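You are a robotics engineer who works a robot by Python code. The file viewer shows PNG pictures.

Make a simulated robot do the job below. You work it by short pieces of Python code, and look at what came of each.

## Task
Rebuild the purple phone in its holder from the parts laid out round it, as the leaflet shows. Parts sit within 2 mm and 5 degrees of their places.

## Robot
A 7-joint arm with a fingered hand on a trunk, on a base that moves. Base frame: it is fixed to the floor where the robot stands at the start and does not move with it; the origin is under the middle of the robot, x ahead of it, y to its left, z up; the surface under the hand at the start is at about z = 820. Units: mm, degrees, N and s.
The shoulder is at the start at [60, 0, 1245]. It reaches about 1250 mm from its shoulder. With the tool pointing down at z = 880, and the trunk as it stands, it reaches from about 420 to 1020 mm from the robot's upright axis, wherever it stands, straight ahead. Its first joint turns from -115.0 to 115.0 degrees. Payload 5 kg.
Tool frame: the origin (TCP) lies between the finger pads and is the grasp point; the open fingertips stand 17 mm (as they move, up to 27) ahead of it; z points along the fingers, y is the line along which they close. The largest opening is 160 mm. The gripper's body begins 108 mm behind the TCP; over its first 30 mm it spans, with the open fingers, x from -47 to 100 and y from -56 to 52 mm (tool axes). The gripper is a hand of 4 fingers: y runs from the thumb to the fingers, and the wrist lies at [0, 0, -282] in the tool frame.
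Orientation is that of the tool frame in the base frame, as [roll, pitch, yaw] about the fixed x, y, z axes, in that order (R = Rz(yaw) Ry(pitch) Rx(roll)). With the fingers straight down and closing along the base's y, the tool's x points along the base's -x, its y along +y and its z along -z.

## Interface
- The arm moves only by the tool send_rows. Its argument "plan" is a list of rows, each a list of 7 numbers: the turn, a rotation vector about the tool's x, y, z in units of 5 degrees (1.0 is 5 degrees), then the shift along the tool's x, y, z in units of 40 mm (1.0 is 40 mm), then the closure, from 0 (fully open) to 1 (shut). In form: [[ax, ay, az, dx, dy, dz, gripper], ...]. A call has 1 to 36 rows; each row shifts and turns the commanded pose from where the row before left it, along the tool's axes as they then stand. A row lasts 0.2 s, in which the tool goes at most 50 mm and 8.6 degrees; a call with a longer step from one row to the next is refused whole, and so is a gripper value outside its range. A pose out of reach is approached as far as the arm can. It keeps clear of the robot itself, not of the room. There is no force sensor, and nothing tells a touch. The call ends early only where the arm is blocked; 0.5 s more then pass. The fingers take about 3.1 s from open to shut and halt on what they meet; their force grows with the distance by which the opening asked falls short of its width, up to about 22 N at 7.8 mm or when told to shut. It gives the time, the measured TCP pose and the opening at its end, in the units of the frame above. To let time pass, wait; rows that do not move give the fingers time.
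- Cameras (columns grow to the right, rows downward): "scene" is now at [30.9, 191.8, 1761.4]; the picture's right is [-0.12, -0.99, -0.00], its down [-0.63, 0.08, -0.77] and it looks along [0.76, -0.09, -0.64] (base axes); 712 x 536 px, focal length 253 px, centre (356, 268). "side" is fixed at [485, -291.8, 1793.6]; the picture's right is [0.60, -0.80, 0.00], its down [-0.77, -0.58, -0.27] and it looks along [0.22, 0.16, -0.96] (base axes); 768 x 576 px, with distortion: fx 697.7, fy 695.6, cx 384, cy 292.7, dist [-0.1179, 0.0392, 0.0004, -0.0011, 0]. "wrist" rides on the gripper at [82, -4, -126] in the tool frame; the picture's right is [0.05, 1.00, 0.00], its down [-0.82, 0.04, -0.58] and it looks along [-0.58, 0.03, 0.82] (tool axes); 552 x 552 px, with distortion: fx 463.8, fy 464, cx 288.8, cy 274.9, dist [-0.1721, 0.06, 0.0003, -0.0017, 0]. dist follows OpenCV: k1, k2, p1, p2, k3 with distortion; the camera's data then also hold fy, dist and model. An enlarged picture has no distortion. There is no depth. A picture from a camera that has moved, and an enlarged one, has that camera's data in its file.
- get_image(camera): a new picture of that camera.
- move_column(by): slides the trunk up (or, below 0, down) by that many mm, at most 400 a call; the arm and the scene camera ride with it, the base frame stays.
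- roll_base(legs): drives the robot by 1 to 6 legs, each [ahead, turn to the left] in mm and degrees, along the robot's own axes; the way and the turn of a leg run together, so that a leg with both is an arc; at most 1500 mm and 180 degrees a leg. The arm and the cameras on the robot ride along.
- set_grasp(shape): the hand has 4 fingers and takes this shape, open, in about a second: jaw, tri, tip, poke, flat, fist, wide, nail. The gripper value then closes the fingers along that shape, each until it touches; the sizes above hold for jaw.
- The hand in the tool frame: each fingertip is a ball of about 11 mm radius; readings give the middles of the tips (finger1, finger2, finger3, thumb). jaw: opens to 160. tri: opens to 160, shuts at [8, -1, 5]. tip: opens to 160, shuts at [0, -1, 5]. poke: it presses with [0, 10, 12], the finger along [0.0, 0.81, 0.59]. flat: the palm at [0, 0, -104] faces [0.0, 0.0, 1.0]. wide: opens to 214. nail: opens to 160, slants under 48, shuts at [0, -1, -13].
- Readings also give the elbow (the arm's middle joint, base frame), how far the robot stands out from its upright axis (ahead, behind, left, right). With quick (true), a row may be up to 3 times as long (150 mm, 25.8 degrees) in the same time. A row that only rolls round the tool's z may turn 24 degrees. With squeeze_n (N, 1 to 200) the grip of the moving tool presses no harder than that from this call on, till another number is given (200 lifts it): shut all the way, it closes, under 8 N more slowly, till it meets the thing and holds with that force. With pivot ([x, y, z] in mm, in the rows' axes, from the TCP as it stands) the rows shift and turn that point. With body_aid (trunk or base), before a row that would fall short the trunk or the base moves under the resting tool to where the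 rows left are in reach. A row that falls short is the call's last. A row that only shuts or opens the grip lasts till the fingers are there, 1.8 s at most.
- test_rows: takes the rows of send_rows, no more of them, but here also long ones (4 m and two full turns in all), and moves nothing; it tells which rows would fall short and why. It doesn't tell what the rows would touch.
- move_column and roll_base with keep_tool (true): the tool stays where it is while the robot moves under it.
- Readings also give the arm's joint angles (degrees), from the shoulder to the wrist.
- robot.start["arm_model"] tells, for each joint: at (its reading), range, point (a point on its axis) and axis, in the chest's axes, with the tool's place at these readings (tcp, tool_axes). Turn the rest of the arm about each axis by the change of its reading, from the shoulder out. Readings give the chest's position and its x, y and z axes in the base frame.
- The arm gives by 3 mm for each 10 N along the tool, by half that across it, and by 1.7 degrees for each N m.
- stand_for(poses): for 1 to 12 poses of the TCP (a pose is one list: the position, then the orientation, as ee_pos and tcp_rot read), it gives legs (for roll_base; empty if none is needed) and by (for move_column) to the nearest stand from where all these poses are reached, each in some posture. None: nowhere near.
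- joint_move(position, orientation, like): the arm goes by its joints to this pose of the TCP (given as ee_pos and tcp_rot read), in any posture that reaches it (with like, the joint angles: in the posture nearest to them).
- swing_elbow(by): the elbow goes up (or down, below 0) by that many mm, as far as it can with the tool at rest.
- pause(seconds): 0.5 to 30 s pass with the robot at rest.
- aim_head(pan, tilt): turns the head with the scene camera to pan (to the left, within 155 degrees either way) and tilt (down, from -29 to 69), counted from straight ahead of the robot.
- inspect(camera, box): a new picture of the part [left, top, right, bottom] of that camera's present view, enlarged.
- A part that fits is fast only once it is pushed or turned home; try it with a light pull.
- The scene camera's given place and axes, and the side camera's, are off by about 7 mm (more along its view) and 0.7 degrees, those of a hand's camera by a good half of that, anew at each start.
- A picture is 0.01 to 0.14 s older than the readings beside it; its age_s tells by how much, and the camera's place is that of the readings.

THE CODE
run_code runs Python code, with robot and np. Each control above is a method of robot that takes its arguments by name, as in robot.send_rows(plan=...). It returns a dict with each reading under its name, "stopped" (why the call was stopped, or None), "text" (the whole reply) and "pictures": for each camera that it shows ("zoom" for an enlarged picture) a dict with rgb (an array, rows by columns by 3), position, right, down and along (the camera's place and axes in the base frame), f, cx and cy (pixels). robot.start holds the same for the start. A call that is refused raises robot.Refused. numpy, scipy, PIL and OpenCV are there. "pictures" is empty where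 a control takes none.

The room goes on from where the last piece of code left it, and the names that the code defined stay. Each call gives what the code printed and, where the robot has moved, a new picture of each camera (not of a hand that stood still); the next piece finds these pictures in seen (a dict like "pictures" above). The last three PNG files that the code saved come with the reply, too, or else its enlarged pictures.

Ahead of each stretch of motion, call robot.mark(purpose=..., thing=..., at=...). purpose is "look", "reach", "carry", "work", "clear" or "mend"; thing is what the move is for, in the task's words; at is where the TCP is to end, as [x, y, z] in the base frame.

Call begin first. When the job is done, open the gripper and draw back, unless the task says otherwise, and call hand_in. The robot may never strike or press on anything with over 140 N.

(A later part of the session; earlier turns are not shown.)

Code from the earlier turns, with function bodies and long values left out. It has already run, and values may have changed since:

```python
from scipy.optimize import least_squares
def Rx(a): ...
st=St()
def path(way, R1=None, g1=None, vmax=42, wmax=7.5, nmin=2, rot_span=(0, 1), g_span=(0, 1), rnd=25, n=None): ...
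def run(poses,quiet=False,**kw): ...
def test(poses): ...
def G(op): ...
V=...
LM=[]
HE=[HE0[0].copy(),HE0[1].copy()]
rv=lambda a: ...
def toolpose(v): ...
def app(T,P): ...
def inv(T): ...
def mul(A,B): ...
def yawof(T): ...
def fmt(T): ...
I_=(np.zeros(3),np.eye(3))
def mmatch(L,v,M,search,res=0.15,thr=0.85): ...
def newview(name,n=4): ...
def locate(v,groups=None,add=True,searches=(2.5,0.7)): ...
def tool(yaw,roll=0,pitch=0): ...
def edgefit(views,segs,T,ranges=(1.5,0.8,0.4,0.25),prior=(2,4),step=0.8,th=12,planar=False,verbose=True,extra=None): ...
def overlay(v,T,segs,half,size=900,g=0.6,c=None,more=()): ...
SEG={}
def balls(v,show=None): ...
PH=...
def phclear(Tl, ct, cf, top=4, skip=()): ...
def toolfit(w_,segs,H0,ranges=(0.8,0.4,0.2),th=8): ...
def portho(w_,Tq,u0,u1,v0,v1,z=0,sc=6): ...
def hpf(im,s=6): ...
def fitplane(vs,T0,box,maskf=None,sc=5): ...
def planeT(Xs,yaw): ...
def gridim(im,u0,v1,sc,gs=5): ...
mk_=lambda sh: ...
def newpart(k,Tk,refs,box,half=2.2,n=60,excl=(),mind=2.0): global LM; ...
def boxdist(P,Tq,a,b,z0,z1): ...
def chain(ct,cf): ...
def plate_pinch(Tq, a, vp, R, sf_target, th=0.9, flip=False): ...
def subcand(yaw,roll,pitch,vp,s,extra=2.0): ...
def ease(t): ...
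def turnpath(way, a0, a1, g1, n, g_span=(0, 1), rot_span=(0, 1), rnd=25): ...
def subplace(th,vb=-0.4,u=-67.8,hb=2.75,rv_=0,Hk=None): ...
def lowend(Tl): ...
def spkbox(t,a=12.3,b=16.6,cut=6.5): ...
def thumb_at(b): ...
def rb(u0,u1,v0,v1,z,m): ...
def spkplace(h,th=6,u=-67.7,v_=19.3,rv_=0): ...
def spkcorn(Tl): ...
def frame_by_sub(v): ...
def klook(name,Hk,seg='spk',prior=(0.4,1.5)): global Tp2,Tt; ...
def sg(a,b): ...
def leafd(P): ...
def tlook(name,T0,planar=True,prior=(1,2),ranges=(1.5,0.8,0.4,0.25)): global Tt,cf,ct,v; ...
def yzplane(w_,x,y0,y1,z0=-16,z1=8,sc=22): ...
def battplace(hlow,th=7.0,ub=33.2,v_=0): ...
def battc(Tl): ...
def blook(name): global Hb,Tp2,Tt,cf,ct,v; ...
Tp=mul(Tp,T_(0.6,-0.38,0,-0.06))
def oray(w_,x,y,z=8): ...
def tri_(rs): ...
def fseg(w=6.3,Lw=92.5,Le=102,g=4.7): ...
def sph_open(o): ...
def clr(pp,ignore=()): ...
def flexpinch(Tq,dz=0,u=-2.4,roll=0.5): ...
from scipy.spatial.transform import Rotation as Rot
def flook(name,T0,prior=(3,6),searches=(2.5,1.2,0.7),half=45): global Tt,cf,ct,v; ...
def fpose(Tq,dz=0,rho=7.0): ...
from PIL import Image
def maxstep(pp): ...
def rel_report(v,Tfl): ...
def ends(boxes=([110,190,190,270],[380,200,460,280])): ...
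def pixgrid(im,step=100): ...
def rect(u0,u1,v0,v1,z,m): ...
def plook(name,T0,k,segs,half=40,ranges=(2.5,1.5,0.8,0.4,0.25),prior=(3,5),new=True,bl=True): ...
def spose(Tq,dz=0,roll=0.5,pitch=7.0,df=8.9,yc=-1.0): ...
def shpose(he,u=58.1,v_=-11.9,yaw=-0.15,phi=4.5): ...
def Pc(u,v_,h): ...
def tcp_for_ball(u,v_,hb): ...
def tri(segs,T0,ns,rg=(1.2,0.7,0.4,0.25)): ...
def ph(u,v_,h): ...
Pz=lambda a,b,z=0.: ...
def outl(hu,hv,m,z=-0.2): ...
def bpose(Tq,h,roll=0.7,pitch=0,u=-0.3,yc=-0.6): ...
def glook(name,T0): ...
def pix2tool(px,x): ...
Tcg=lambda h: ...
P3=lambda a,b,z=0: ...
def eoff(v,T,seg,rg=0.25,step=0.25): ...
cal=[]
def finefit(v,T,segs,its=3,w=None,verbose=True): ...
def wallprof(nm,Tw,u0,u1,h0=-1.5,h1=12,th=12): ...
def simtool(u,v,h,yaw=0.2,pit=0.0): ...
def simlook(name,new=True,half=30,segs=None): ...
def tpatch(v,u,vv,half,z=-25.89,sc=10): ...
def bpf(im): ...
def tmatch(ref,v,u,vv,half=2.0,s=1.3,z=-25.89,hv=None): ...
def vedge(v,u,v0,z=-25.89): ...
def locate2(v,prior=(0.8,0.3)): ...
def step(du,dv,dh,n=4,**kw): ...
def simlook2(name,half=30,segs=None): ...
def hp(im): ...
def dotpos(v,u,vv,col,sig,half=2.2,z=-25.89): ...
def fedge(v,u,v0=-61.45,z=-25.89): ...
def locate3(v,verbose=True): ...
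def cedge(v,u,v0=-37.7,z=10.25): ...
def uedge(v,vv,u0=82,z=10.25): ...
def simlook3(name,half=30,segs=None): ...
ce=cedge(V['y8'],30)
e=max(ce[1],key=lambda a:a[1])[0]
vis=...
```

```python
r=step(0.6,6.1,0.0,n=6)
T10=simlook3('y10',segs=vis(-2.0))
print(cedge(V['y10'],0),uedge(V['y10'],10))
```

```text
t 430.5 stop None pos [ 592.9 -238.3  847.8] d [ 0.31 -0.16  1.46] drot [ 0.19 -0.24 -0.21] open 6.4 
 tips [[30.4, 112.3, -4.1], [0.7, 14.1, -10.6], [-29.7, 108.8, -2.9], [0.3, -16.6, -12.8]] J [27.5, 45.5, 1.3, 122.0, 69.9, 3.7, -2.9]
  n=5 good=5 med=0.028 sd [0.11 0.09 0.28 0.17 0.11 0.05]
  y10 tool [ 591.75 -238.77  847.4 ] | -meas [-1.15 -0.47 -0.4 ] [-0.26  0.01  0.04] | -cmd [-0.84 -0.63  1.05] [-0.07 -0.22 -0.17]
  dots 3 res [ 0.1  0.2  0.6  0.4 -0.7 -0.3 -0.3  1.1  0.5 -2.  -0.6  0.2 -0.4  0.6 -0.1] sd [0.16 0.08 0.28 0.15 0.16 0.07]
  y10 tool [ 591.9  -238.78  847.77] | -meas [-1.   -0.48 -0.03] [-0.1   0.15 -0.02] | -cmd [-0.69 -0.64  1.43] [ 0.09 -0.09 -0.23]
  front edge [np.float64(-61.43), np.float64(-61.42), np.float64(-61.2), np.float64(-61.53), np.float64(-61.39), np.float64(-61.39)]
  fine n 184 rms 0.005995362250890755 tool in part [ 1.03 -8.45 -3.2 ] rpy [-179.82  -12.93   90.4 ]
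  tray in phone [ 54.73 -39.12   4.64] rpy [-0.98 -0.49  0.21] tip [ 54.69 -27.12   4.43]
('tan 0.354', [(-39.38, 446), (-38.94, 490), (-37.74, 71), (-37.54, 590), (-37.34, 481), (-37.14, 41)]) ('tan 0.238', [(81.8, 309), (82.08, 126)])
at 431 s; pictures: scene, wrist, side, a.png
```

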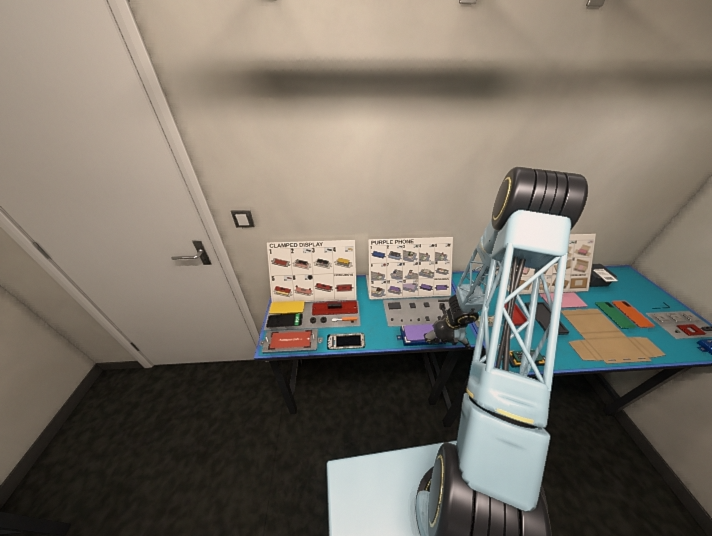

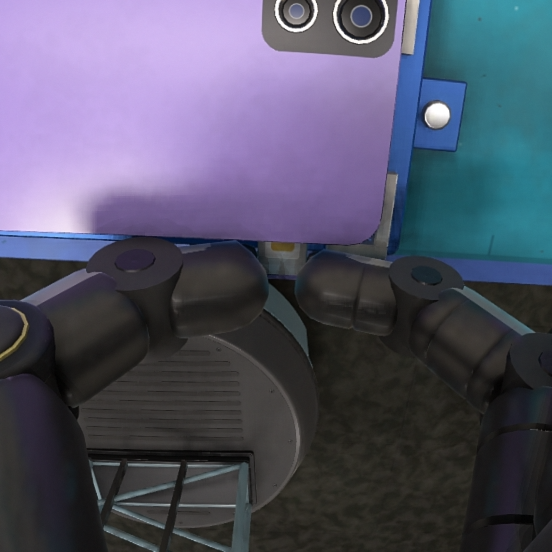

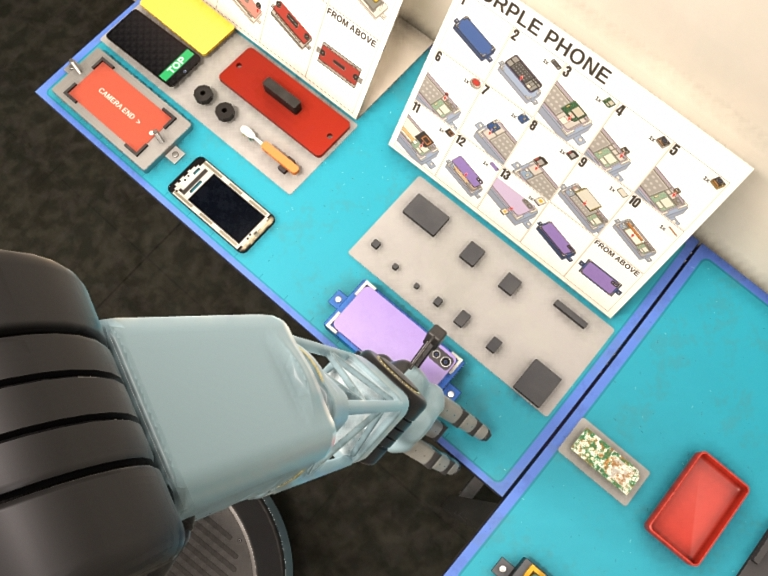

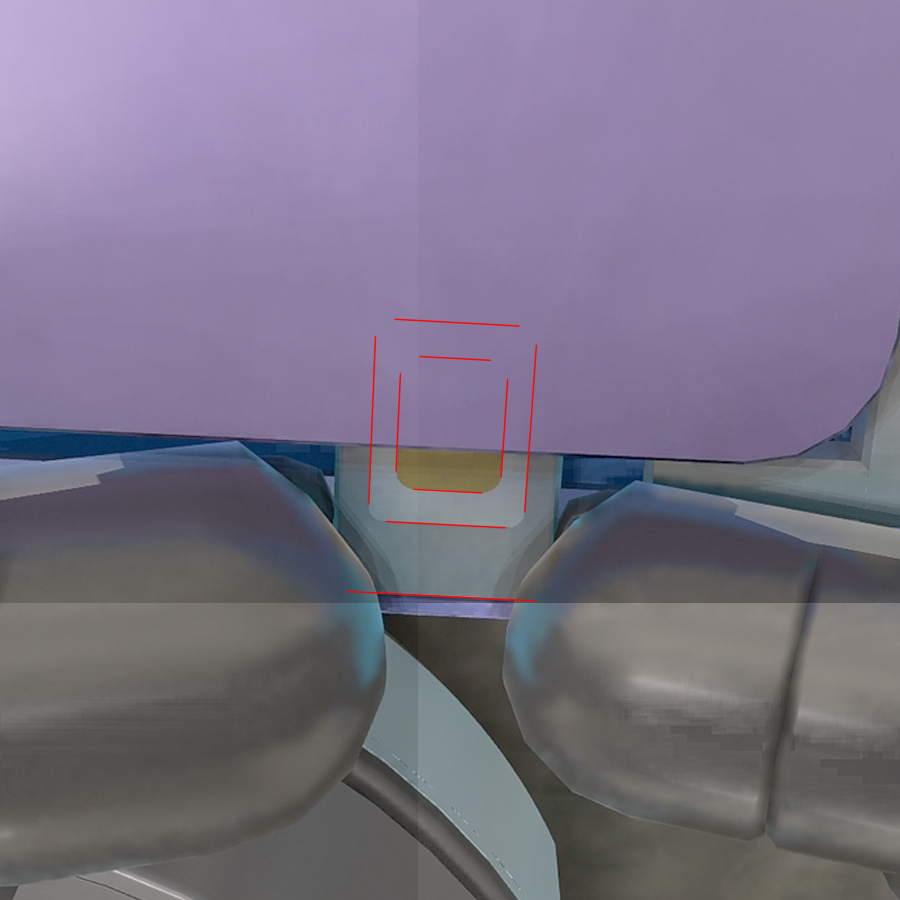

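```python
ev=Tp[1][:,1]; eu=Tp[1][:,0]
R0=tool(yawof(Tp)+0.2,23.3,0)
for s in (1,-1):
    Rq=rv(ev*12*s)@R0; print(s,(Tp[1].T@Rq).round(2))
Rpush=[rv(ev*12*s)@R0 for s in (1,-1) if (rv(ev*12*s)@R0)[2,0]<0][0]
OP=28
nail_t=np.array([0,-OP/2-13.0+9.1,-13.5+11.2]); ball_t=np.array([0,-OP/2-13.0,-13.5])
def pushpose(u,v,h): return app(Tp,np.array([u,v,h],float))-Rpush@nail_t
pe=pushpose(54.3,-37.2,4.2); print('end',pe,'ball',app(inv(Tp),pe+Rpush@ball_t).round(2),'fnail',app(inv(Tp),pe+Rpush@np.array([0,OP/2+4,-1.7])).round(1))
off=np.array([0.0,-0.4,1.1])
p1=pushpose(54.3,-54.5,3.3)-off; p1b=pushpose(54.3,-59,3.6)-off
pp=path([st.p+[-3,0,22],np.r_[p1b[:2],st.p[2]+30],p1b,p1],Rpush,G(OP),n=30,rot_span=(0.16,0.72),g_span=(0.2,0.5),rnd=10)
print(maxstep(pp))
for q,Rq,g in pp:
    o=160*(1-g); o=max(o,15); f=lambda x:app(inv(Tp),q+off+Rq@np.array(x,float)).round(0)
    print(q.round(1),'tn',f([0,-o/2-3.9,-2.3]),'tb',f([0,-o/2-13,-13.5]),'fn',f([0,o/2+4,-1.7]),'sp',f([-30,124,-15]),f([30,124,-15]))
```

```text
1 [[-0.98  0.08 -0.19]
 [-0.    0.92  0.4 ]
 [ 0.21  0.39 -0.9 ]]
-1 [[-0.98 -0.09  0.19]
 [-0.    0.92  0.4 ]
 [-0.21  0.39 -0.9 ]]
end [ 619.77839833 -238.06360227  855.22668697] ball [ 52.95 -49.99  10.75] fnail [51.3 -4.  17.5]
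(np.float64(2.6776204495315725), np.float64(8.36597280424517))
[ 592.6 -238.1  846.5] tn [ 44. -48.   4.] tb [ 35. -50.  15.] fn [ 67. -47.   3.] sp [180. -77.  11.] [179. -19.  23.]
[ 592.5 -238.1  847. ] tn [ 44. -48.   4.] tb [ 35. -50.  15.] fn [ 67. -47.   4.] sp [180. -78.  11.] [179. -19.  24.]
[ 592.4 -238.1  847.8] tn [ 44. -48.   5.] tb [ 35. -50.  16.] fn [ 67. -47.   5.] sp [180. -78.  12.] [179. -19.  24.]
[ 592.2 -238.1  848.9] tn [ 44. -48.   6.] tb [ 35. -50.  17.] fn [ 67. -47.   6.] sp [180. -78.  13.] [179. -19.  26.]
[ 592.1 -238.1  850.3] tn [ 44. -48.   7.] tb [ 35. -51.  18.] fn [ 67. -48.   7.] sp [180. -78.  15.] [179. -19.  27.]
[ 591.8 -238.1  851.9] tn [ 44. -49.   9.] tb [ 35. -51.  20.] fn [ 67. -48.   9.] sp [181. -75.  17.] [178. -17.  30.]
[ 591.6 -238.1  853.7] tn [ 44. -49.  10.] tb [ 35. -52.  21.] fn [ 67. -47.  11.] sp [182. -70.  22.] [176. -11.  34.]
[ 591.3 -238.1  855.7] tn [ 44. -50.  12.] tb [ 35. -54.  22.] fn [ 67. -47.  13.] sp [182. -61.  28.] [172.  -3.  40.]
[ 591.  -238.1  857.9] tn [ 45. -52.  14.] tb [ 35. -56.  24.] fn [ 67. -46.  16.] sp [182. -49.  35.] [166.   7.  46.]
[ 590.7 -238.1  860.2] tn [ 45. -53.  16.] tb [ 36. -59.  25.] fn [ 66. -45.  18.] sp [180. -36.  43.] [158.  19.  53.]
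[ 590.6 -238.1  862.6] tn [ 45. -55.  18.] tb [ 36. -62.  27.] fn [ 66. -44.  21.] sp [176. -21.  51.] [147.  30.  61.]
[ 590.7 -238.   865.2] tn [ 45. -57.  19.] tb [ 36. -65.  28.] fn [ 66. -42.  25.] sp [170.  -6.  60.] [133.  41.  68.]
[ 591.1 -237.8  867.8] tn [ 45. -59.  21.] tb [ 37. -68.  29.] fn [ 65. -39.  28.] sp [160.   9.  69.] [118.  51.  74.]
[ 592.1 -237.6  870.2] tn [ 45. -60.  22.] tb [ 38. -70.  30.] fn [ 64. -36.  32.] sp [148.  24.  77.] [100.  59.  80.]
[ 593.7 -237.2  872.3] tn [ 46. -61.  23.] tb [ 40. -72.  31.] fn [ 62. -32.  35.] sp [135.  37.  84.] [82. 66. 84.]
[ 595.9 -236.7  873.7] tn [ 47. -60.  24.] tb [ 42. -72.  31.] fn [ 60. -29.  37.] sp [120.  48.  89.] [65. 70. 86.]
[ 597.5 -236.3  871.9] tn [ 49. -59.  22.] tb [ 45. -71.  29.] fn [ 57. -27.  35.] sp [106.  56.  90.] [48. 72. 85.]
[ 597.9 -236.2  869.3] tn [ 51. -59.  19.] tb [ 48. -71.  26.] fn [ 55. -26.  33.] sp [93. 61. 90.] [35. 72. 82.]
[ 598.  -236.2  866.7] tn [ 52. -59.  17.] tb [ 50. -72.  23.] fn [ 53. -26.  30.] sp [82. 64. 88.] [23. 70. 78.]
[ 598.  -236.2  864.3] tn [ 54. -59.  14.] tb [ 52. -72.  21.] fn [ 52. -26.  28.] sp [74. 66. 87.] [16. 68. 75.]
[ 598.  -236.2  861.9] tn [ 54. -59.  12.] tb [ 53. -72.  19.] fn [ 51. -26.  25.] sp [70. 66. 84.] [11. 66. 72.]
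[ 598.1 -236.2  859.8] tn [ 54. -59.  10.] tb [ 53. -72.  16.] fn [ 51. -26.  23.] sp [69. 67. 82.] [10. 66. 70.]
[ 598.3 -236.2  857.7] tn [ 54. -59.   8.] tb [ 53. -72.  14.] fn [ 51. -26.  21.] sp [69. 67. 80.] [10. 66. 68.]
[ 598.6 -236.2  855.9] tn [ 54. -58.   6.] tb [ 53. -71.  13.] fn [ 51. -25.  19.] sp [69. 67. 78.] [10. 67. 66.]
[ 599.  -236.2  854.4] tn [ 54. -58.   4.] tb [ 53. -71.  11.] fn [ 51. -25.  18.] sp [69. 67. 77.] [10. 67. 64.]
[ 599.9 -236.3  853.4] tn [ 54. -57.   4.] tb [ 53. -70.  10.] fn [ 51. -24.  17.] sp [69. 68. 76.] [10. 68. 63.]
[ 601.  -236.4  853.3] tn [ 54. -56.   3.] tb [ 53. -69.  10.] fn [ 51. -23.  17.] sp [69. 69. 76.] [10. 69. 63.]
[ 601.8 -236.4  853.3] tn [ 54. -55.   3.] tb [ 53. -68.  10.] fn [ 51. -22.  17.] sp [69. 70. 76.] [10. 70. 63.]
[ 602.3 -236.5  853.2] tn [ 54. -55.   3.] tb [ 53. -67.  10.] fn [ 51. -21.  17.] sp [69. 71. 76.] [10. 71. 63.]
[ 602.5 -236.5  853.2] tn [ 54. -54.   3.] tb [ 53. -67.  10.] fn [ 51. -21.  17.] sp [69. 71. 76.] [10. 71. 63.]
at 431 s; pictures: none, as the robot has not moved
```

```python
PH0=dict(PH)
PH.clear(); PH.update({'cover':(-82,82,-37.5,38.3,10.3),'bump':(45,81,14,34,12),'brk2':(68,87,-42.6,-38,4.9),'holder':(-91,91,-43.2,43.2,0),'tray':(46.9,62.4,-51.2,-37,4.6)})
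pp=path([st.p+[-4,0,20],np.r_[p1b[:2]-[1,0],st.p[2]+27],p1b,p1],Rpush,G(OP),n=26,rot_span=(0.14,0.78),g_span=(0.2,0.5),rnd=10)
print(maxstep(pp))
for i,(q,Rq,g) in enumerate(pp):
    o=15+(OP-15)*np.clip(((i+1)/26-0.2)/0.3,0,1); Tl=mul(inv(Tp),(q+off,Rq))
    print(i,phclear(Tl,[0,-o/2-13,-13.5],[0,o/2+11,-11.3],top=3),app(Tl,np.array([0,-o/2-3.9,-2.3])).round(1))
t=test(pp)
```

```text
(np.float64(2.8053860303607157), np.float64(8.431138936007855))
0 [(-0.93, 'f', 'brk2'), (0.27, 't', 'cover'), (0.76, 'f', 'cover')] [ 44.1 -47.6   3.6]
1 [(-0.38, 'f', 'brk2'), (0.59, 't', 'cover'), (1.01, 'f', 'cover')] [ 44.1 -47.8   4.2]
2 [(0.51, 'f', 'brk2'), (1.14, 't', 'cover'), (1.47, 'f', 'cover')] [ 44.2 -47.9   5.2]
3 [(1.71, 'f', 'brk2'), (1.97, 't', 'cover'), (2.14, 'f', 'cover')] [ 44.2 -48.2   6.5]
4 [(2.81, 'f', 'cover'), (3.16, 'f', 'brk2'), (3.4, 't', 'cover')] [ 44.2 -48.8   8. ]
5 [(3.58, 'f', 'cover'), (4.94, 'f', 'brk2'), (5.42, 't', 'cover')] [ 43.6 -49.9   9.5]
6 [(4.7, 'f', 'cover'), (7.16, 'f', 'brk2'), (8.0, 't', 'cover')] [ 42.9 -51.4  11.2]
7 [(6.4, 'f', 'cover'), (9.89, 'f', 'brk2'), (10.81, 't', 'tray')] [ 42.4 -53.3  12.8]
8 [(8.77, 'f', 'cover'), (12.91, 't', 'tray'), (13.13, 'f', 'brk2')] [ 42.2 -55.5  14.5]
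9 [(11.78, 'f', 'cover'), (15.12, 't', 'tray'), (16.83, 'f', 'brk2')] [ 42.3 -57.7  16.3]
10 [(15.31, 'f', 'cover'), (17.27, 't', 'tray'), (20.69, 'f', 'brk2')] [ 42.7 -59.7  18.1]
11 [(19.03, 'f', 'cover'), (19.03, 't', 'tray'), (24.14, 't', 'cover')] [ 43.5 -61.   19.8]
12 [(19.86, 't', 'tray'), (22.15, 'f', 'cover'), (25.69, 't', 'cover')] [ 44.4 -61.4  21. ]
13 [(19.36, 't', 'tray'), (23.99, 'f', 'cover'), (25.6, 't', 'cover')] [ 45.9 -60.2  21.8]
14 [(16.82, 't', 'tray'), (22.39, 'f', 'cover'), (24.25, 't', 'cover')] [ 47.6 -59.4  19.5]
15 [(14.71, 't', 'tray'), (19.9, 'f', 'cover'), (23.47, 't', 'cover')] [ 49.6 -59.4  16.6]
16 [(13.14, 't', 'tray'), (17.33, 'f', 'cover'), (22.31, 't', 'holder')] [ 51.4 -59.5  13.9]
17 [(11.76, 't', 'tray'), (14.8, 'f', 'cover'), (20.98, 't', 'holder')] [ 52.8 -59.4  11.3]
18 [(10.47, 't', 'tray'), (12.42, 'f', 'cover'), (19.69, 't', 'holder')] [ 53.8 -59.2   9. ]
19 [(9.29, 't', 'tray'), (10.28, 'f', 'cover'), (18.48, 't', 'holder')] [ 54.3 -58.9   6.9]
20 [(8.17, 't', 'tray'), (8.46, 'f', 'cover'), (17.3, 't', 'holder')] [ 54.3 -58.4   5.1]
21 [(6.97, 't', 'tray'), (7.09, 'f', 'cover'), (16.03, 't', 'holder')] [ 54.3 -57.6   3.7]
22 [(5.68, 't', 'tray'), (6.78, 'f', 'cover'), (14.75, 't', 'holder')] [ 54.3 -56.3   3.4]
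23 [(4.73, 't', 'tray'), (6.71, 'f', 'cover'), (13.81, 't', 'holder')] [ 54.3 -55.3   3.4]
24 [(4.13, 't', 'tray'), (6.67, 'f', 'cover'), (13.23, 't', 'holder')] [ 54.3 -54.7   3.3]
25 [(3.92, 't', 'tray'), (6.66, 'f', 'cover'), (13.02, 't', 'holder')] [ 54.3 -54.5   3.3]
every row is in reach
fingertips at the last pose, as now bent (base frame): [[706.0, -204.0, 895.0], [611.0, -234.0, 869.0], [700.0, -263.0, 905.0], [582.0, -234.0, 859.0]]
at 431 s; pictures: scene, wrist, side
```

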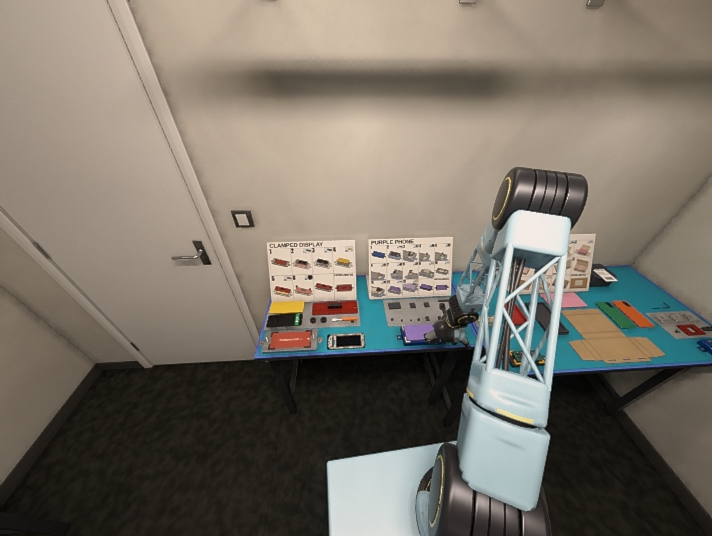

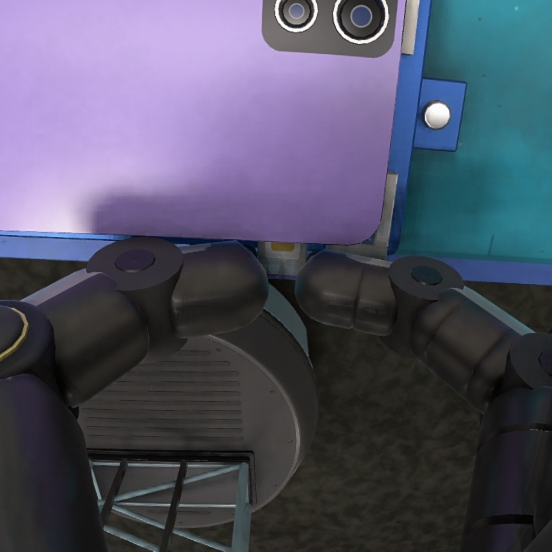

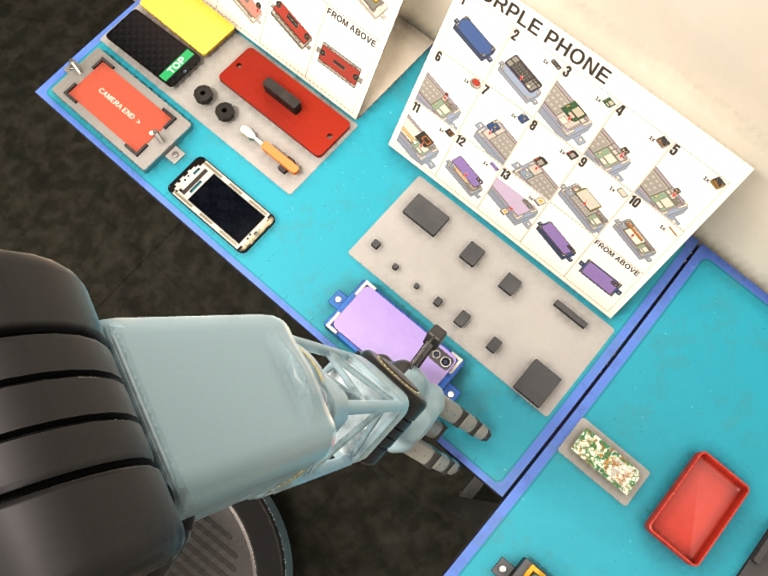

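```python
robot.mark(purpose='clear',thing='SIM tray',at=[float(x) for x in st.p+[-4,0,20]])
r=run([(st.p.copy(),st.R.copy(),G(16))])
v=newview('y11'); locate(v); locate3(v)
T=edgefit([v],vis(-2.0),T10,ranges=(1.0,0.5,0.25),step=0.2,prior=(1,4),verbose=False); T11=finefit(v,T,vis(-2.0))
print(fmt(mul(inv(Tp),T11))); balls(v)
Image.fromarray(np.asarray(overlay(v,T11,SEG['sim'],30))).save('a.png')
```

```text
t 432.0 stop None pos [ 592.2 -238.8  846.7] d [-0.39 -0.66  0.36] drot [-0.01 -0.23 -0.25] open 16.8 
 tips [[29.8, 111.6, -4.7], [-0.1, 18.5, -12.2], [-29.7, 108.8, -2.9], [-0.2, -20.3, -13.0]] J [27.4, 45.5, 1.3, 122.0, 69.9, 3.7, -2.9]
  n=5 good=5 med=0.016 sd [0.16 0.12 0.31 0.21 0.14 0.07]
  y11 tool [ 592.36 -238.7   847.65] | -meas [0.16 0.1  0.95] [-0.09  0.02  0.09] | -cmd [-0.23 -0.56  1.31] [-0.1  -0.21 -0.16]
  dots 3 res [ 0.2 -0.1  0.7  0.4 -0.8 -0.3 -0.6  1.2  0.4 -1.1 -0.1  0.4  0.1] sd [0.16 0.08 0.27 0.14 0.17 0.07]
  y11 tool [ 592.49 -238.69  847.84] | -meas [0.29 0.11 1.14] [-0.02  0.09  0.03] | -cmd [-0.1  -0.55  1.49] [-0.02 -0.13 -0.23]
  front edge [np.float64(-61.37), np.float64(-61.0), np.float64(-62.14), np.float64(-62.66), np.float64(-62.69), np.float64(-61.38)]
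  fine n 187 rms 0.04078164839813313 tool in part [ 1.21 -8.28 -2.44] rpy [177.53 -13.17  91.9 ]
[ 54.67 -38.68   3.96] rpy [-1.22  1.96 -0.73]
  thumb [  0.   -21.36 -13.25] read [ -0.2 -20.3 -13. ] finger [  0.    19.71 -11.8 ] read [ -0.1  18.5 -12.2]
at 432 s; pictures: scene, wrist, side, a.png
```

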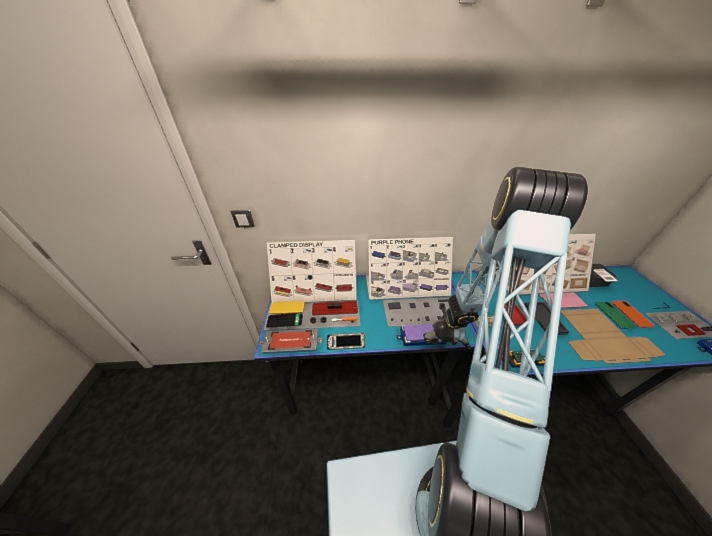

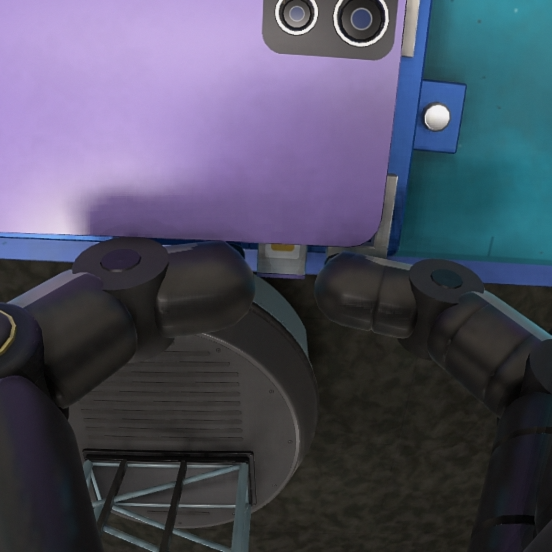

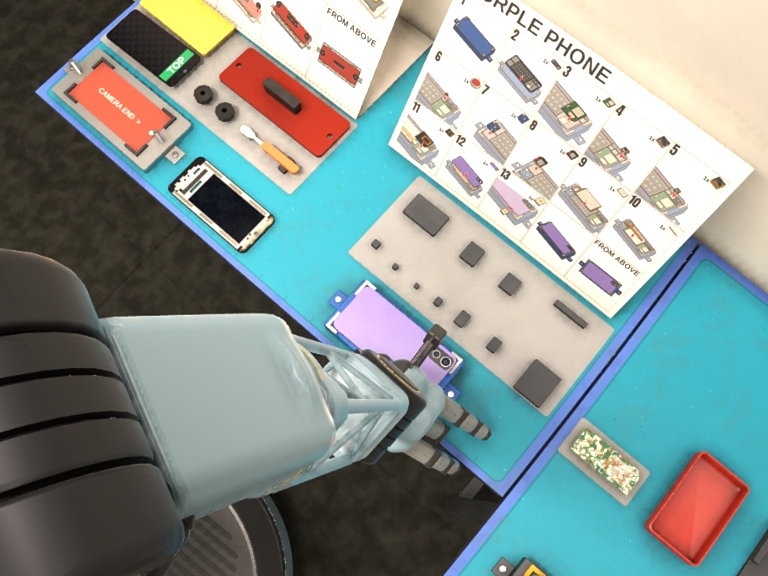

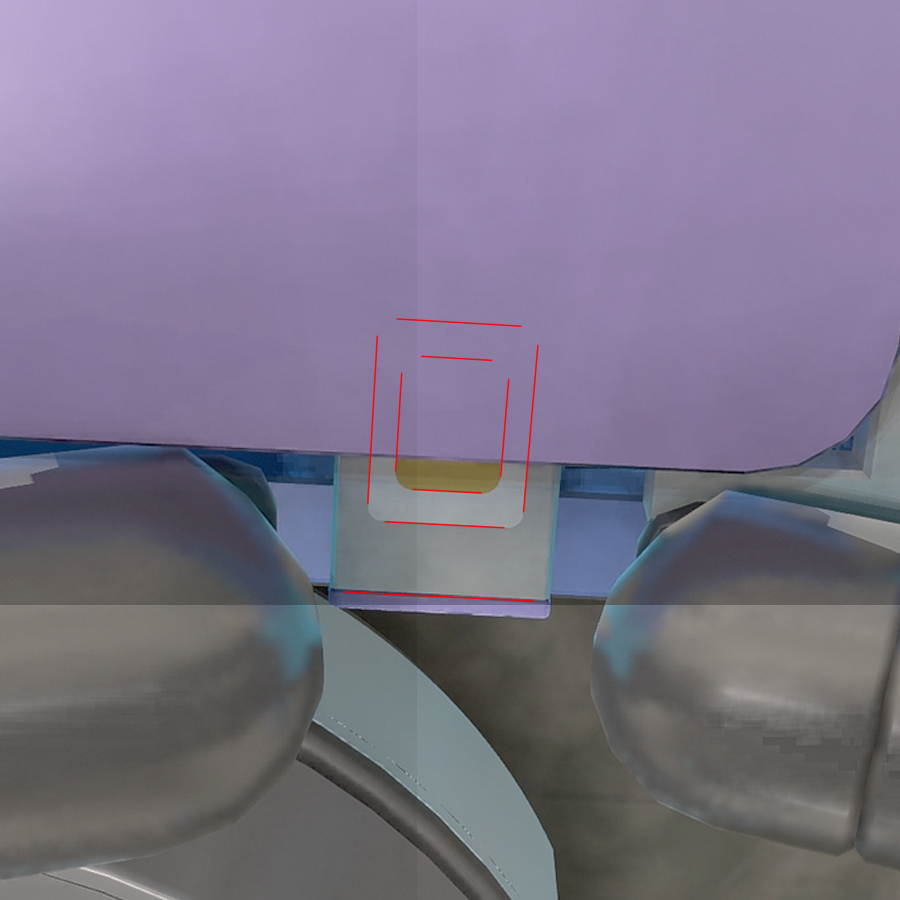

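```python
p1=pushpose(54.5,-55,3.3)-off; p1b=pushpose(54.5,-59.5,3.6)-off
pp=path([st.p+[-4,0,20],np.r_[p1b[:2]-[1,0],st.p[2]+27],p1b,p1],Rpush,G(OP),n=26,rot_span=(0.14,0.78),g_span=(0.2,0.5),rnd=10)
print(maxstep(pp))
robot.mark(purpose='reach',thing='SIM tray',at=[float(x) for x in p1])
r=run(pp,squeeze_n=200)
v=newview('y12'); locate(v); ct,cf=balls(v)
Tl=mul(inv(Tp),toolpose(v)); print('ball',app(Tl,ct).round(2),'nail',app(Tl,np.array(ct)+[0,9.1,11.2]).round(2))
Image.fromarray(np.asarray(overlay(v,T11,SEG['sim'],30))).save('a.png')
```

```text
(np.float64(2.7870143704262853), np.float64(8.431138936007855))
t 437.2 stop None pos [ 601.  -236.7  855.1] d [-1.01 -0.05  1.87] drot [ 0.12  0.34 -0.07] open 26.9 
 tips [[30.0, 123.8, -13.9], [0.7, 25.2, -11.9], [-29.3, 124.6, -14.8], [-0.6, -26.4, -14.3]] J [28.2, 45.7, 6.8, 129.6, 18.9, -22.1, -42.6]
  n=6 good=3 med=0.110 sd [0.06 0.06 0.09 0.04 0.06 0.03]
  y12 tool [ 600.6  -235.17  857.24] | -meas [-0.4   1.53  2.14] [0.49 0.21 0.22] | -cmd [-1.41  1.48  4.01] [0.61 0.55 0.15]
  thumb [  0.   -26.39 -14.03] read [ -0.6 -26.4 -14.3] finger [  0.    25.16 -11.39] read [  0.7  25.2 -11.9]
ball [ 51.32 -68.95  13.78] nail [ 52.57 -56.23   7.08]
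at 437 s; pictures: scene, wrist, side, a.png
```

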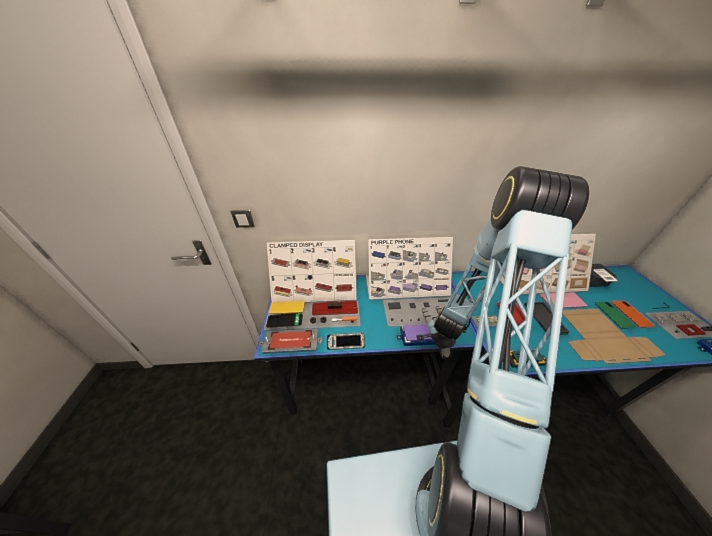

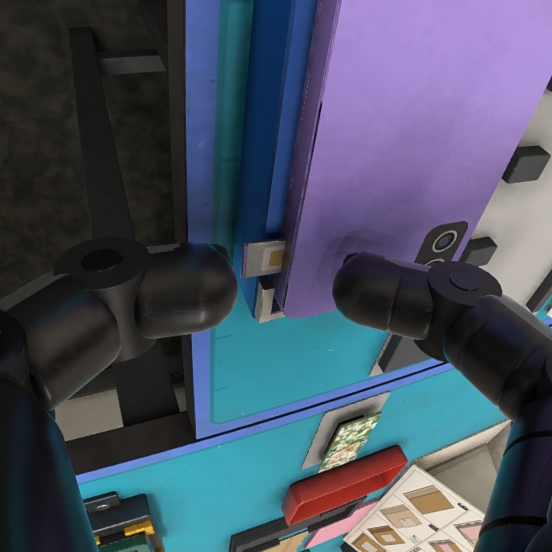

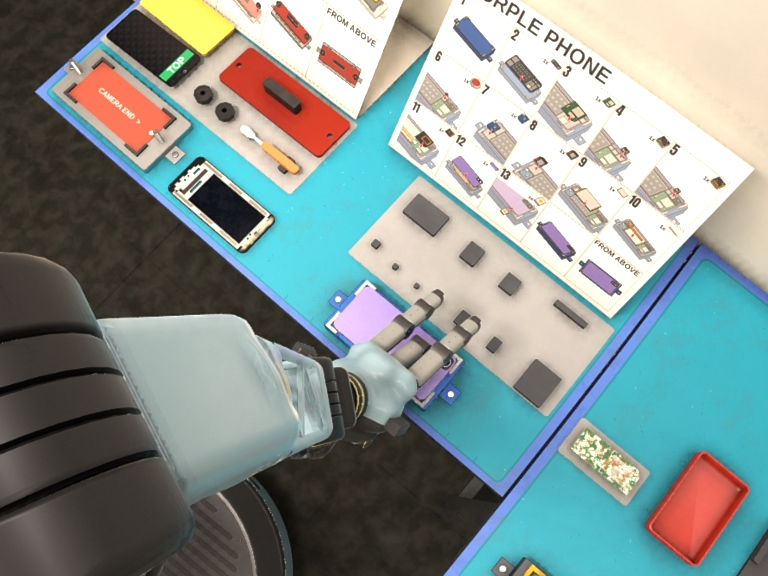

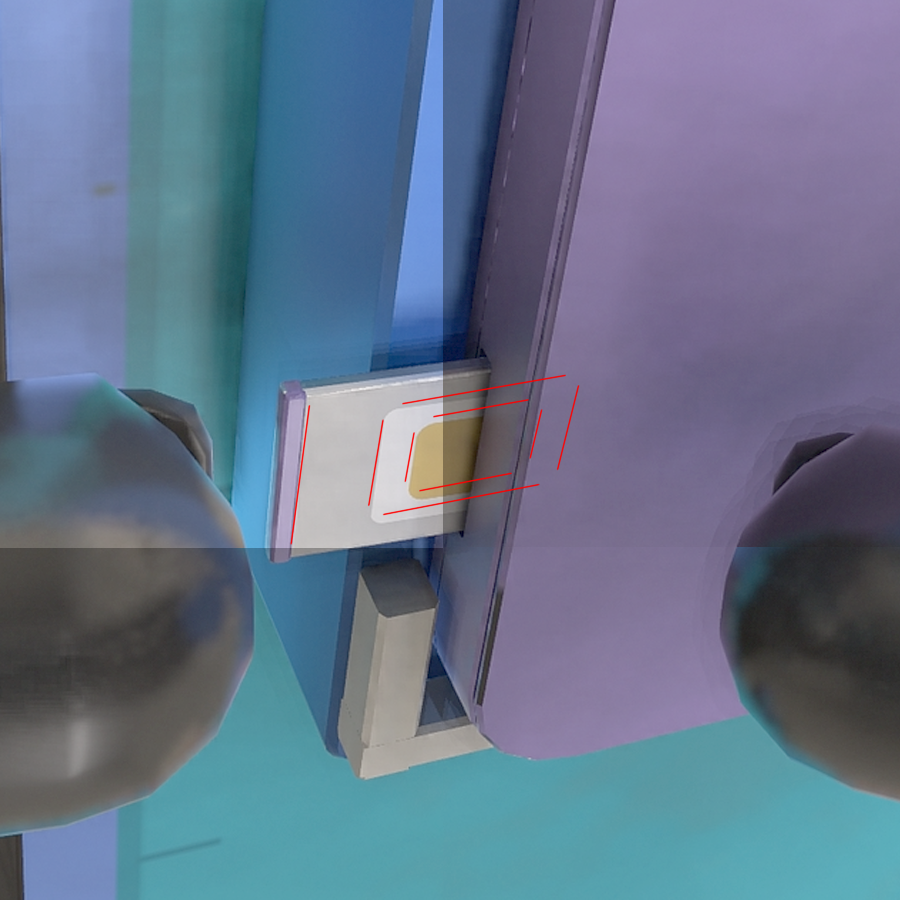

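```python
v=V['y12']; p_,R_=v.info['meas']; v.C=p_+R_@HE[0]; v.R=R_@HE[1]
for L in LM:
    if 'y12' in L['obs']: print(app(inv(Tp),L['X']).round(1),L['grp'],len(L['obs']))
ims=[gridim(hp(portho(V[nm],Tp,-10,240,-66,-36,z=-25.89,sc=7)),-10,-36,7,10) for nm in ['y12','h10','w1']]
ims2=np.hstack([gridim(hp(portho(V[nm],Tp,115,240,-40,60,z=-25.89,sc=7)),115,60,7,10) for nm in ['y12','w1']])
Image.fromarray(np.vstack(ims+[ims2])).save('a.png')
```

```text
[ 53.2 -52.9 -25.8] static 9
[185.4 -42.1 -25.9] static 16
[  5.2  88.4 -24.8] static 3
at 437 s; pictures: a.png
```

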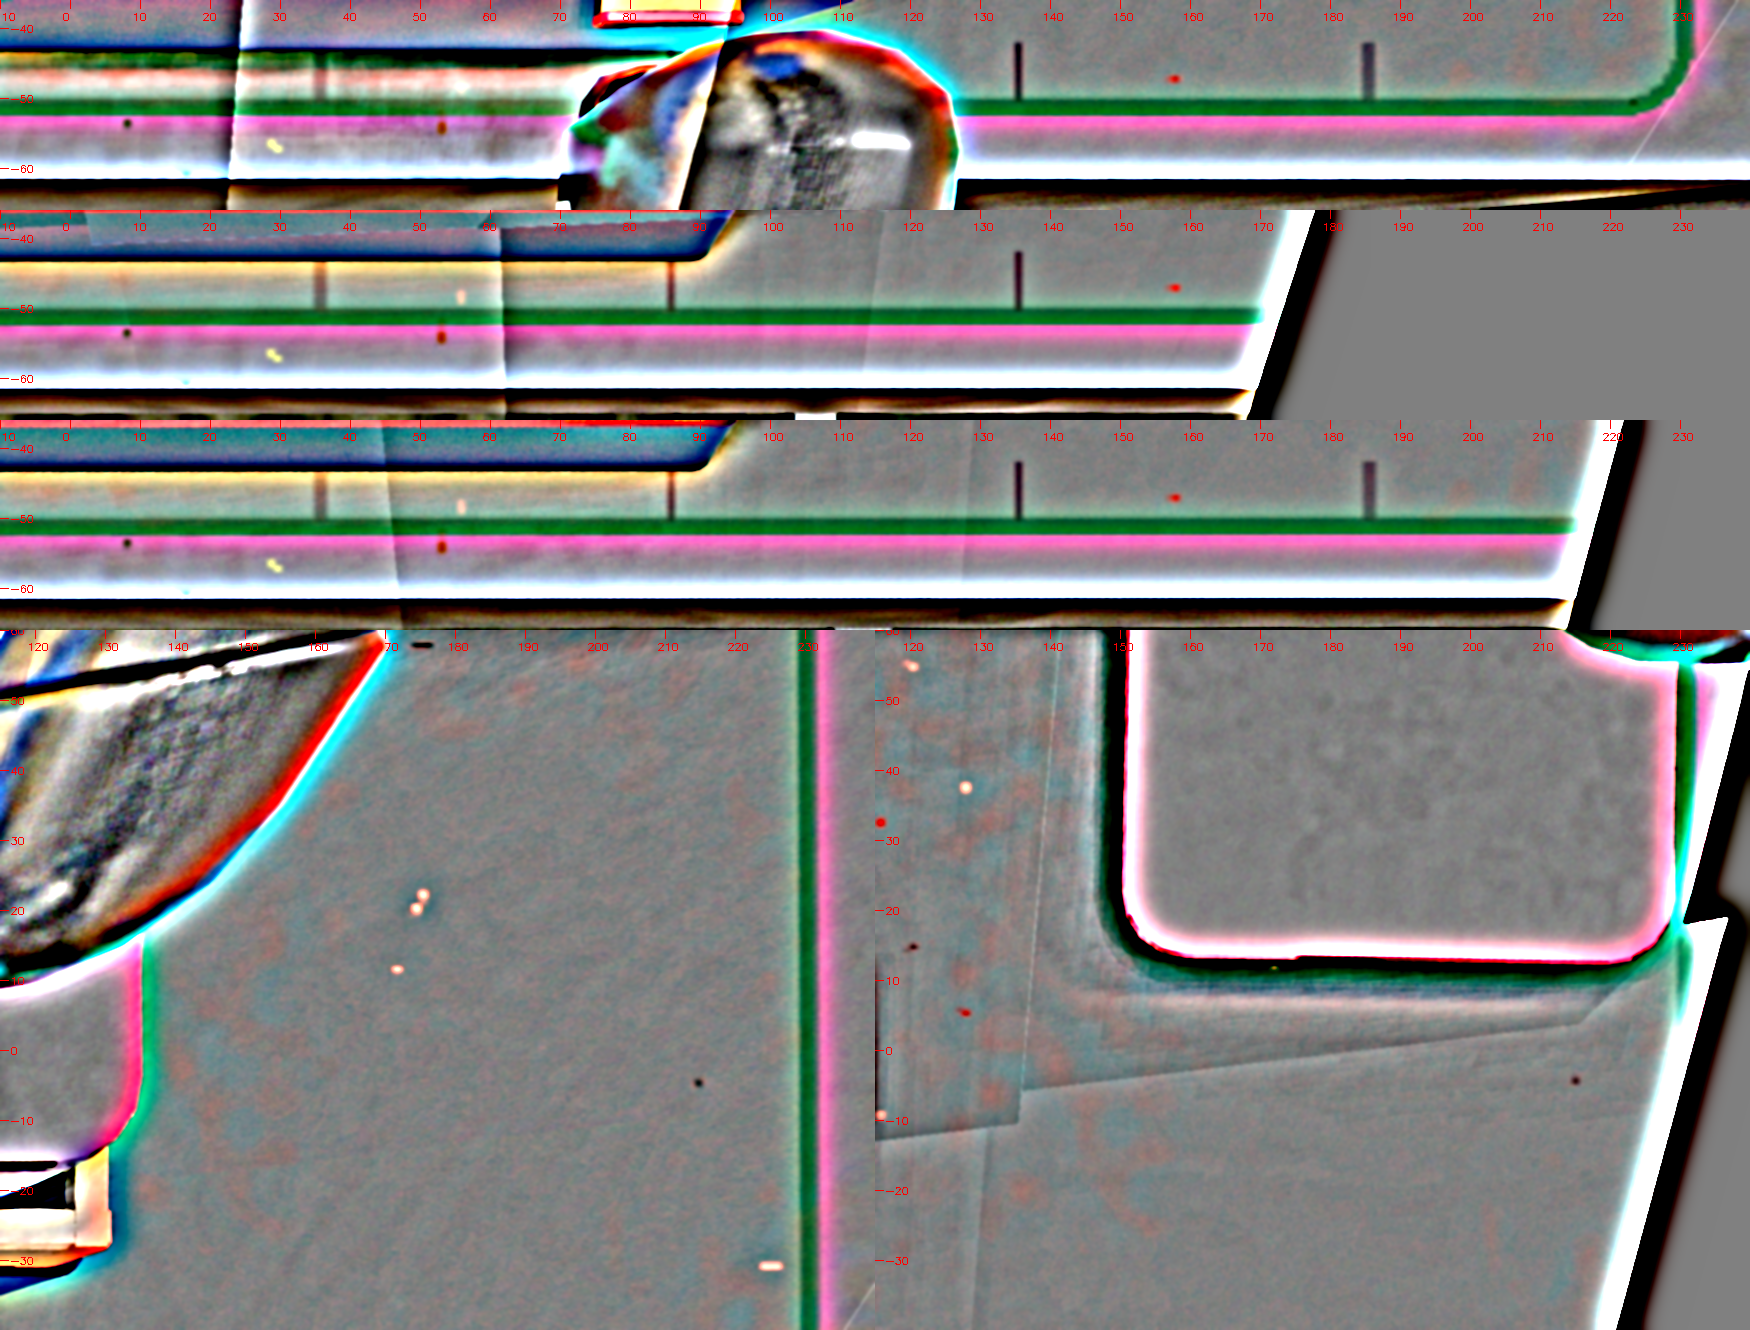

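```python
for L in LM: L['obs'].pop('y12',None)
TM=[('h10',8.1,-53.6,1.5),('h10',29.1,-56.6,2.0),('h10',53,-54.3,1.6),('h10',135.5,-50,2.5),('h10',135.5,-42,2.5),('h10',157.8,-47.1,2.0),('w1',185.6,-42,2.5),('w1',185.6,-50,2.5),('w1',215,-4.3,2.0)]
def locate4(v,verbose=True):
    p_,R_=v.info['meas']; v.C=p_+R_@HE[0]; v.R=R_@HE[1]
    for it in range(3):
        Xs=[];Ns=[];sg=[]
        for rf,u,vv,hh in TM:
            m=tmatch(V[rf],v,u,vv,hh,s=1.8 if it==0 else 0.8)
            if m is not None and m[1]>0.75:
                Xs.append(app(Tp,np.array([u+0.02,vv,-25.89]))); Ns.append(v.nrm(app(Tp,np.array([u+m[0][0],vv+m[0][1],-25.89])))); sg.append(0.04)
        n0=len(Xs)
        if it>0:
            for L in LM:
                if L['grp']=='static' and app(inv(Tp),L['X'])[1]>30:
                    m=mmatch(L,v,I_,0.9,0.12,0.85)
                    if m: Xs.append(L['X']);Ns.append(m[0]);sg.append(0.12)
        Xs=np.array(Xs);Ns=np.array(Ns);sg=np.array(sg)[:,None]; c=toolpose(v)[0]; Rm=v.info['meas'][1]@HE[1]
        def cam(x): R=rv(x[3:]); return c+x[:3]+R@(v.C-c),R@v.R
        def f(x):
            C,R=cam(x); q=(Xs-C)@R; e=((q[:,:2]/q[:,2:]-Ns)*q[:,2:]/sg).ravel()
            return np.r_[e,Rot.from_matrix(R@Rm.T).as_rotvec(degrees=True)/0.25]
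        so=least_squares(f,np.zeros(6),loss='soft_l1',f_scale=1.5); v.C,v.R=cam(so.x)
    pt,Rt=toolpose(v)
    if verbose:
        print('  marks',n0,len(Xs)-n0,'res',so.fun.round(1),'sd',np.sqrt(np.diag(np.linalg.inv(so.jac.T@so.jac))).round(2))
        s='  %s tool %s'%(v.name,np.round(pt,2))
        for w in ('meas','cmd'): s+=' | -%s %s %s'%(w,np.round(pt-v.info[w][0],2),np.round(Rot.from_matrix(Rt@v.info[w][1].T).as_rotvec(degrees=True),2))
        print(s)
locate4(v)
Tl=mul(inv(Tp),toolpose(v)); print('ball',app(Tl,ct).round(2),'nail',app(Tl,np.array(ct)+[0,9.1,11.2]).round(2))
T0=mul(Tp,(np.array([54.6,-38.9,4.1]),Rx(2.5)))
sg_=vis(0.5)+[(P3(-6.5,-10.55),P3(6.5,-10.55))]
T=edgefit([v],sg_,T0,ranges=(1.0,0.5,0.25),step=0.2,prior=(0.5,1.5)); T12=finefit(v,T,sg_)
print(fmt(mul(inv(Tp),T)),fmt(mul(inv(Tp),T12)),app(mul(inv(Tp),T12),np.array([0,-11.95,-0.75])))
print(cedge(v,30),uedge(v,-10))
Image.fromarray(np.asarray(overlay(v,T12,SEG['sim'],20))).save('a.png')
```

```text
marks 9 0 res [-0.1  0.2 -0.4 -0.4  0.6  0.1 -0.3  0.1  0.4  0.  -0.  -0.1  0.  -0.1 -0.  -0.1 -0.1  0.1 -0.3 -0.3  0.1] sd [0.07 0.09 0.16 0.05 0.08 0.01]
  y12 tool [ 601.05 -236.65  855.07] | -meas [ 0.05  0.05 -0.03] [-0.06 -0.07  0.03] | -cmd [-0.96  0.    1.84] [ 0.06  0.27 -0.04]
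ball [ 52.65 -68.41  11.44] nail [ 54.   -55.65   4.83]
  edgefit n [224] inl [224] sd [0.11 0.29 0.25 0.25 0.49 0.19]
  fine n 453 rms 0.007180881034964787 tool in part [-1.58  0.43  4.85] rpy [ 159.69   11.88 -179.02]
[ 54.67 -38.84   4.01] rpy [ 2.47 -0.03 -0.21] [ 54.65 -38.84   4.02] rpy [ 2.62 -0.05 -0.2 ] [ 54.6141504  -50.7465855    2.72804793]
('tan -0.567', [(-38.22, 177), (-37.74, 189), (-37.54, 135), (-37.34, 49), (-37.18, 55), (-36.98, 307)]) ('tan 1.467', [])
at 437 s; pictures: a.png
```

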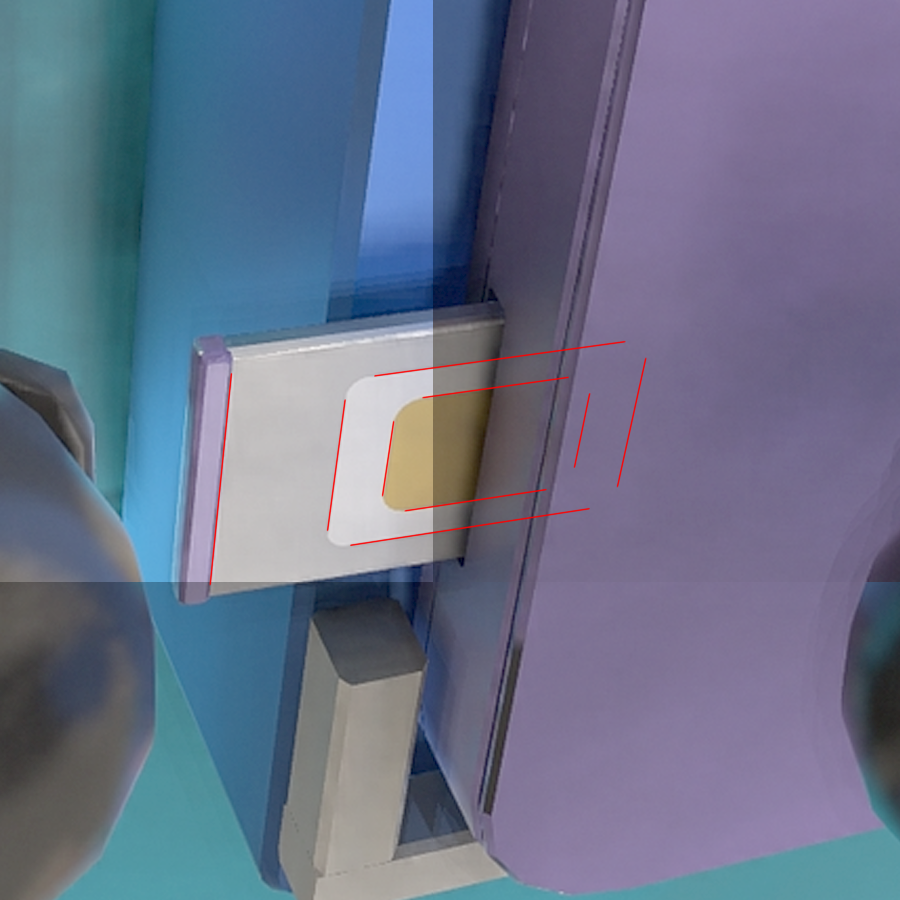

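```python
robot.mark(purpose='work',thing='SIM tray',at=[float(x) for x in pushpose(54.5,-37.2,4.2)])
W=lambda a,b,c:Tp[1]@np.array([a,b,c],float)
pp=path([st.p+W(0.4,2.5,-1.7),st.p+W(0.4,7.5,-1.5)],n=7,rnd=1.5)
r=run(pp)
def pushlook(name,Tprev,dv,half=16):
    v=newview(name); locate4(v); ct,cf=balls(v)
    Tl=mul(inv(Tp),toolpose(v)); print('ball',app(Tl,ct).round(2),'nail',app(Tl,np.array(ct)+[0,9.1,11.2]).round(2))
    L=mul(inv(Tp),Tprev); T0=mul(Tp,(L[0]+[0,dv,0],L[1]))
    vm=-37.3-(L[0][1]+dv)-0.8
    sg_=[s for s in vis(vm)[:-1]]+[(P3(-6.5,-10.55),P3(6.5,-10.55))]
    T=edgefit([v],sg_,T0,ranges=(1.2,0.6,0.3,0.2),step=0.2,prior=(0.8,1.0))
    L=mul(inv(Tp),T); print('tray',fmt(L),'cap',app(L,np.array([0,-11.95,-0.75])).round(2)); print(cedge(v,30))
    Image.fromarray(np.asarray(overlay(v,(app(T,np.array([0,-9.0,0])),T[1]),[(a+[0,9,0],b+[0,9,0]) for a,b in sg_],half))).save('a.png')
    return T
T13=pushlook('y13',T12,2.6)
```

```text
t 438.9 stop None pos [ 610.2 -237.4  852.3] d [0.74 0.16 0.57] drot [ 0.12  0.34 -0.07] open 26.9 
 tips [[30.0, 123.8, -13.9], [0.7, 25.2, -11.9], [-29.3, 124.6, -14.8], [-0.6, -26.4, -14.3]] J [28.6, 46.4, 7.5, 128.4, 20.8, -21.7, -44.6]
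  marks 9 0 res [-0.1  0.5 -0.  -0.4  0.1 -0.2  0.   0.3  0.3  0.  -0.2  0.1 -0.5 -0.3 -0.   0.1  0.4 -0.  -0.3 -0.4  0.1] sd [0.06 0.09 0.17 0.05 0.08 0.01]
  y13 tool [ 609.78 -238.03  852.76] | -meas [-0.42 -0.63  0.46] [-0.07 -0.1   0.03] | -cmd [ 0.32 -0.47  1.03] [ 0.05  0.24 -0.04]
  thumb [  0.   -26.36 -14.04] read [ -0.6 -26.4 -14.3] finger [  0.    25.16 -11.4 ] read [  0.7  25.2 -11.9]
ball [ 53.43 -59.57   9.15] nail [ 54.78 -46.81   2.54]
  edgefit n [89] inl [64] sd [0.16 0.52 0.45 0.49 0.89 0.44]
tray [ 54.82 -36.27   4.19] rpy [ 2.51  0.35 -0.74] cap [ 54.66 -48.18   2.92]
('tan -0.482', [(-38.14, 208), (-37.7, 177), (-37.54, 119), (-37.38, 69), (-37.26, 76), (-37.06, 539)])
at 439 s; pictures: scene, wrist, side, a.png
```

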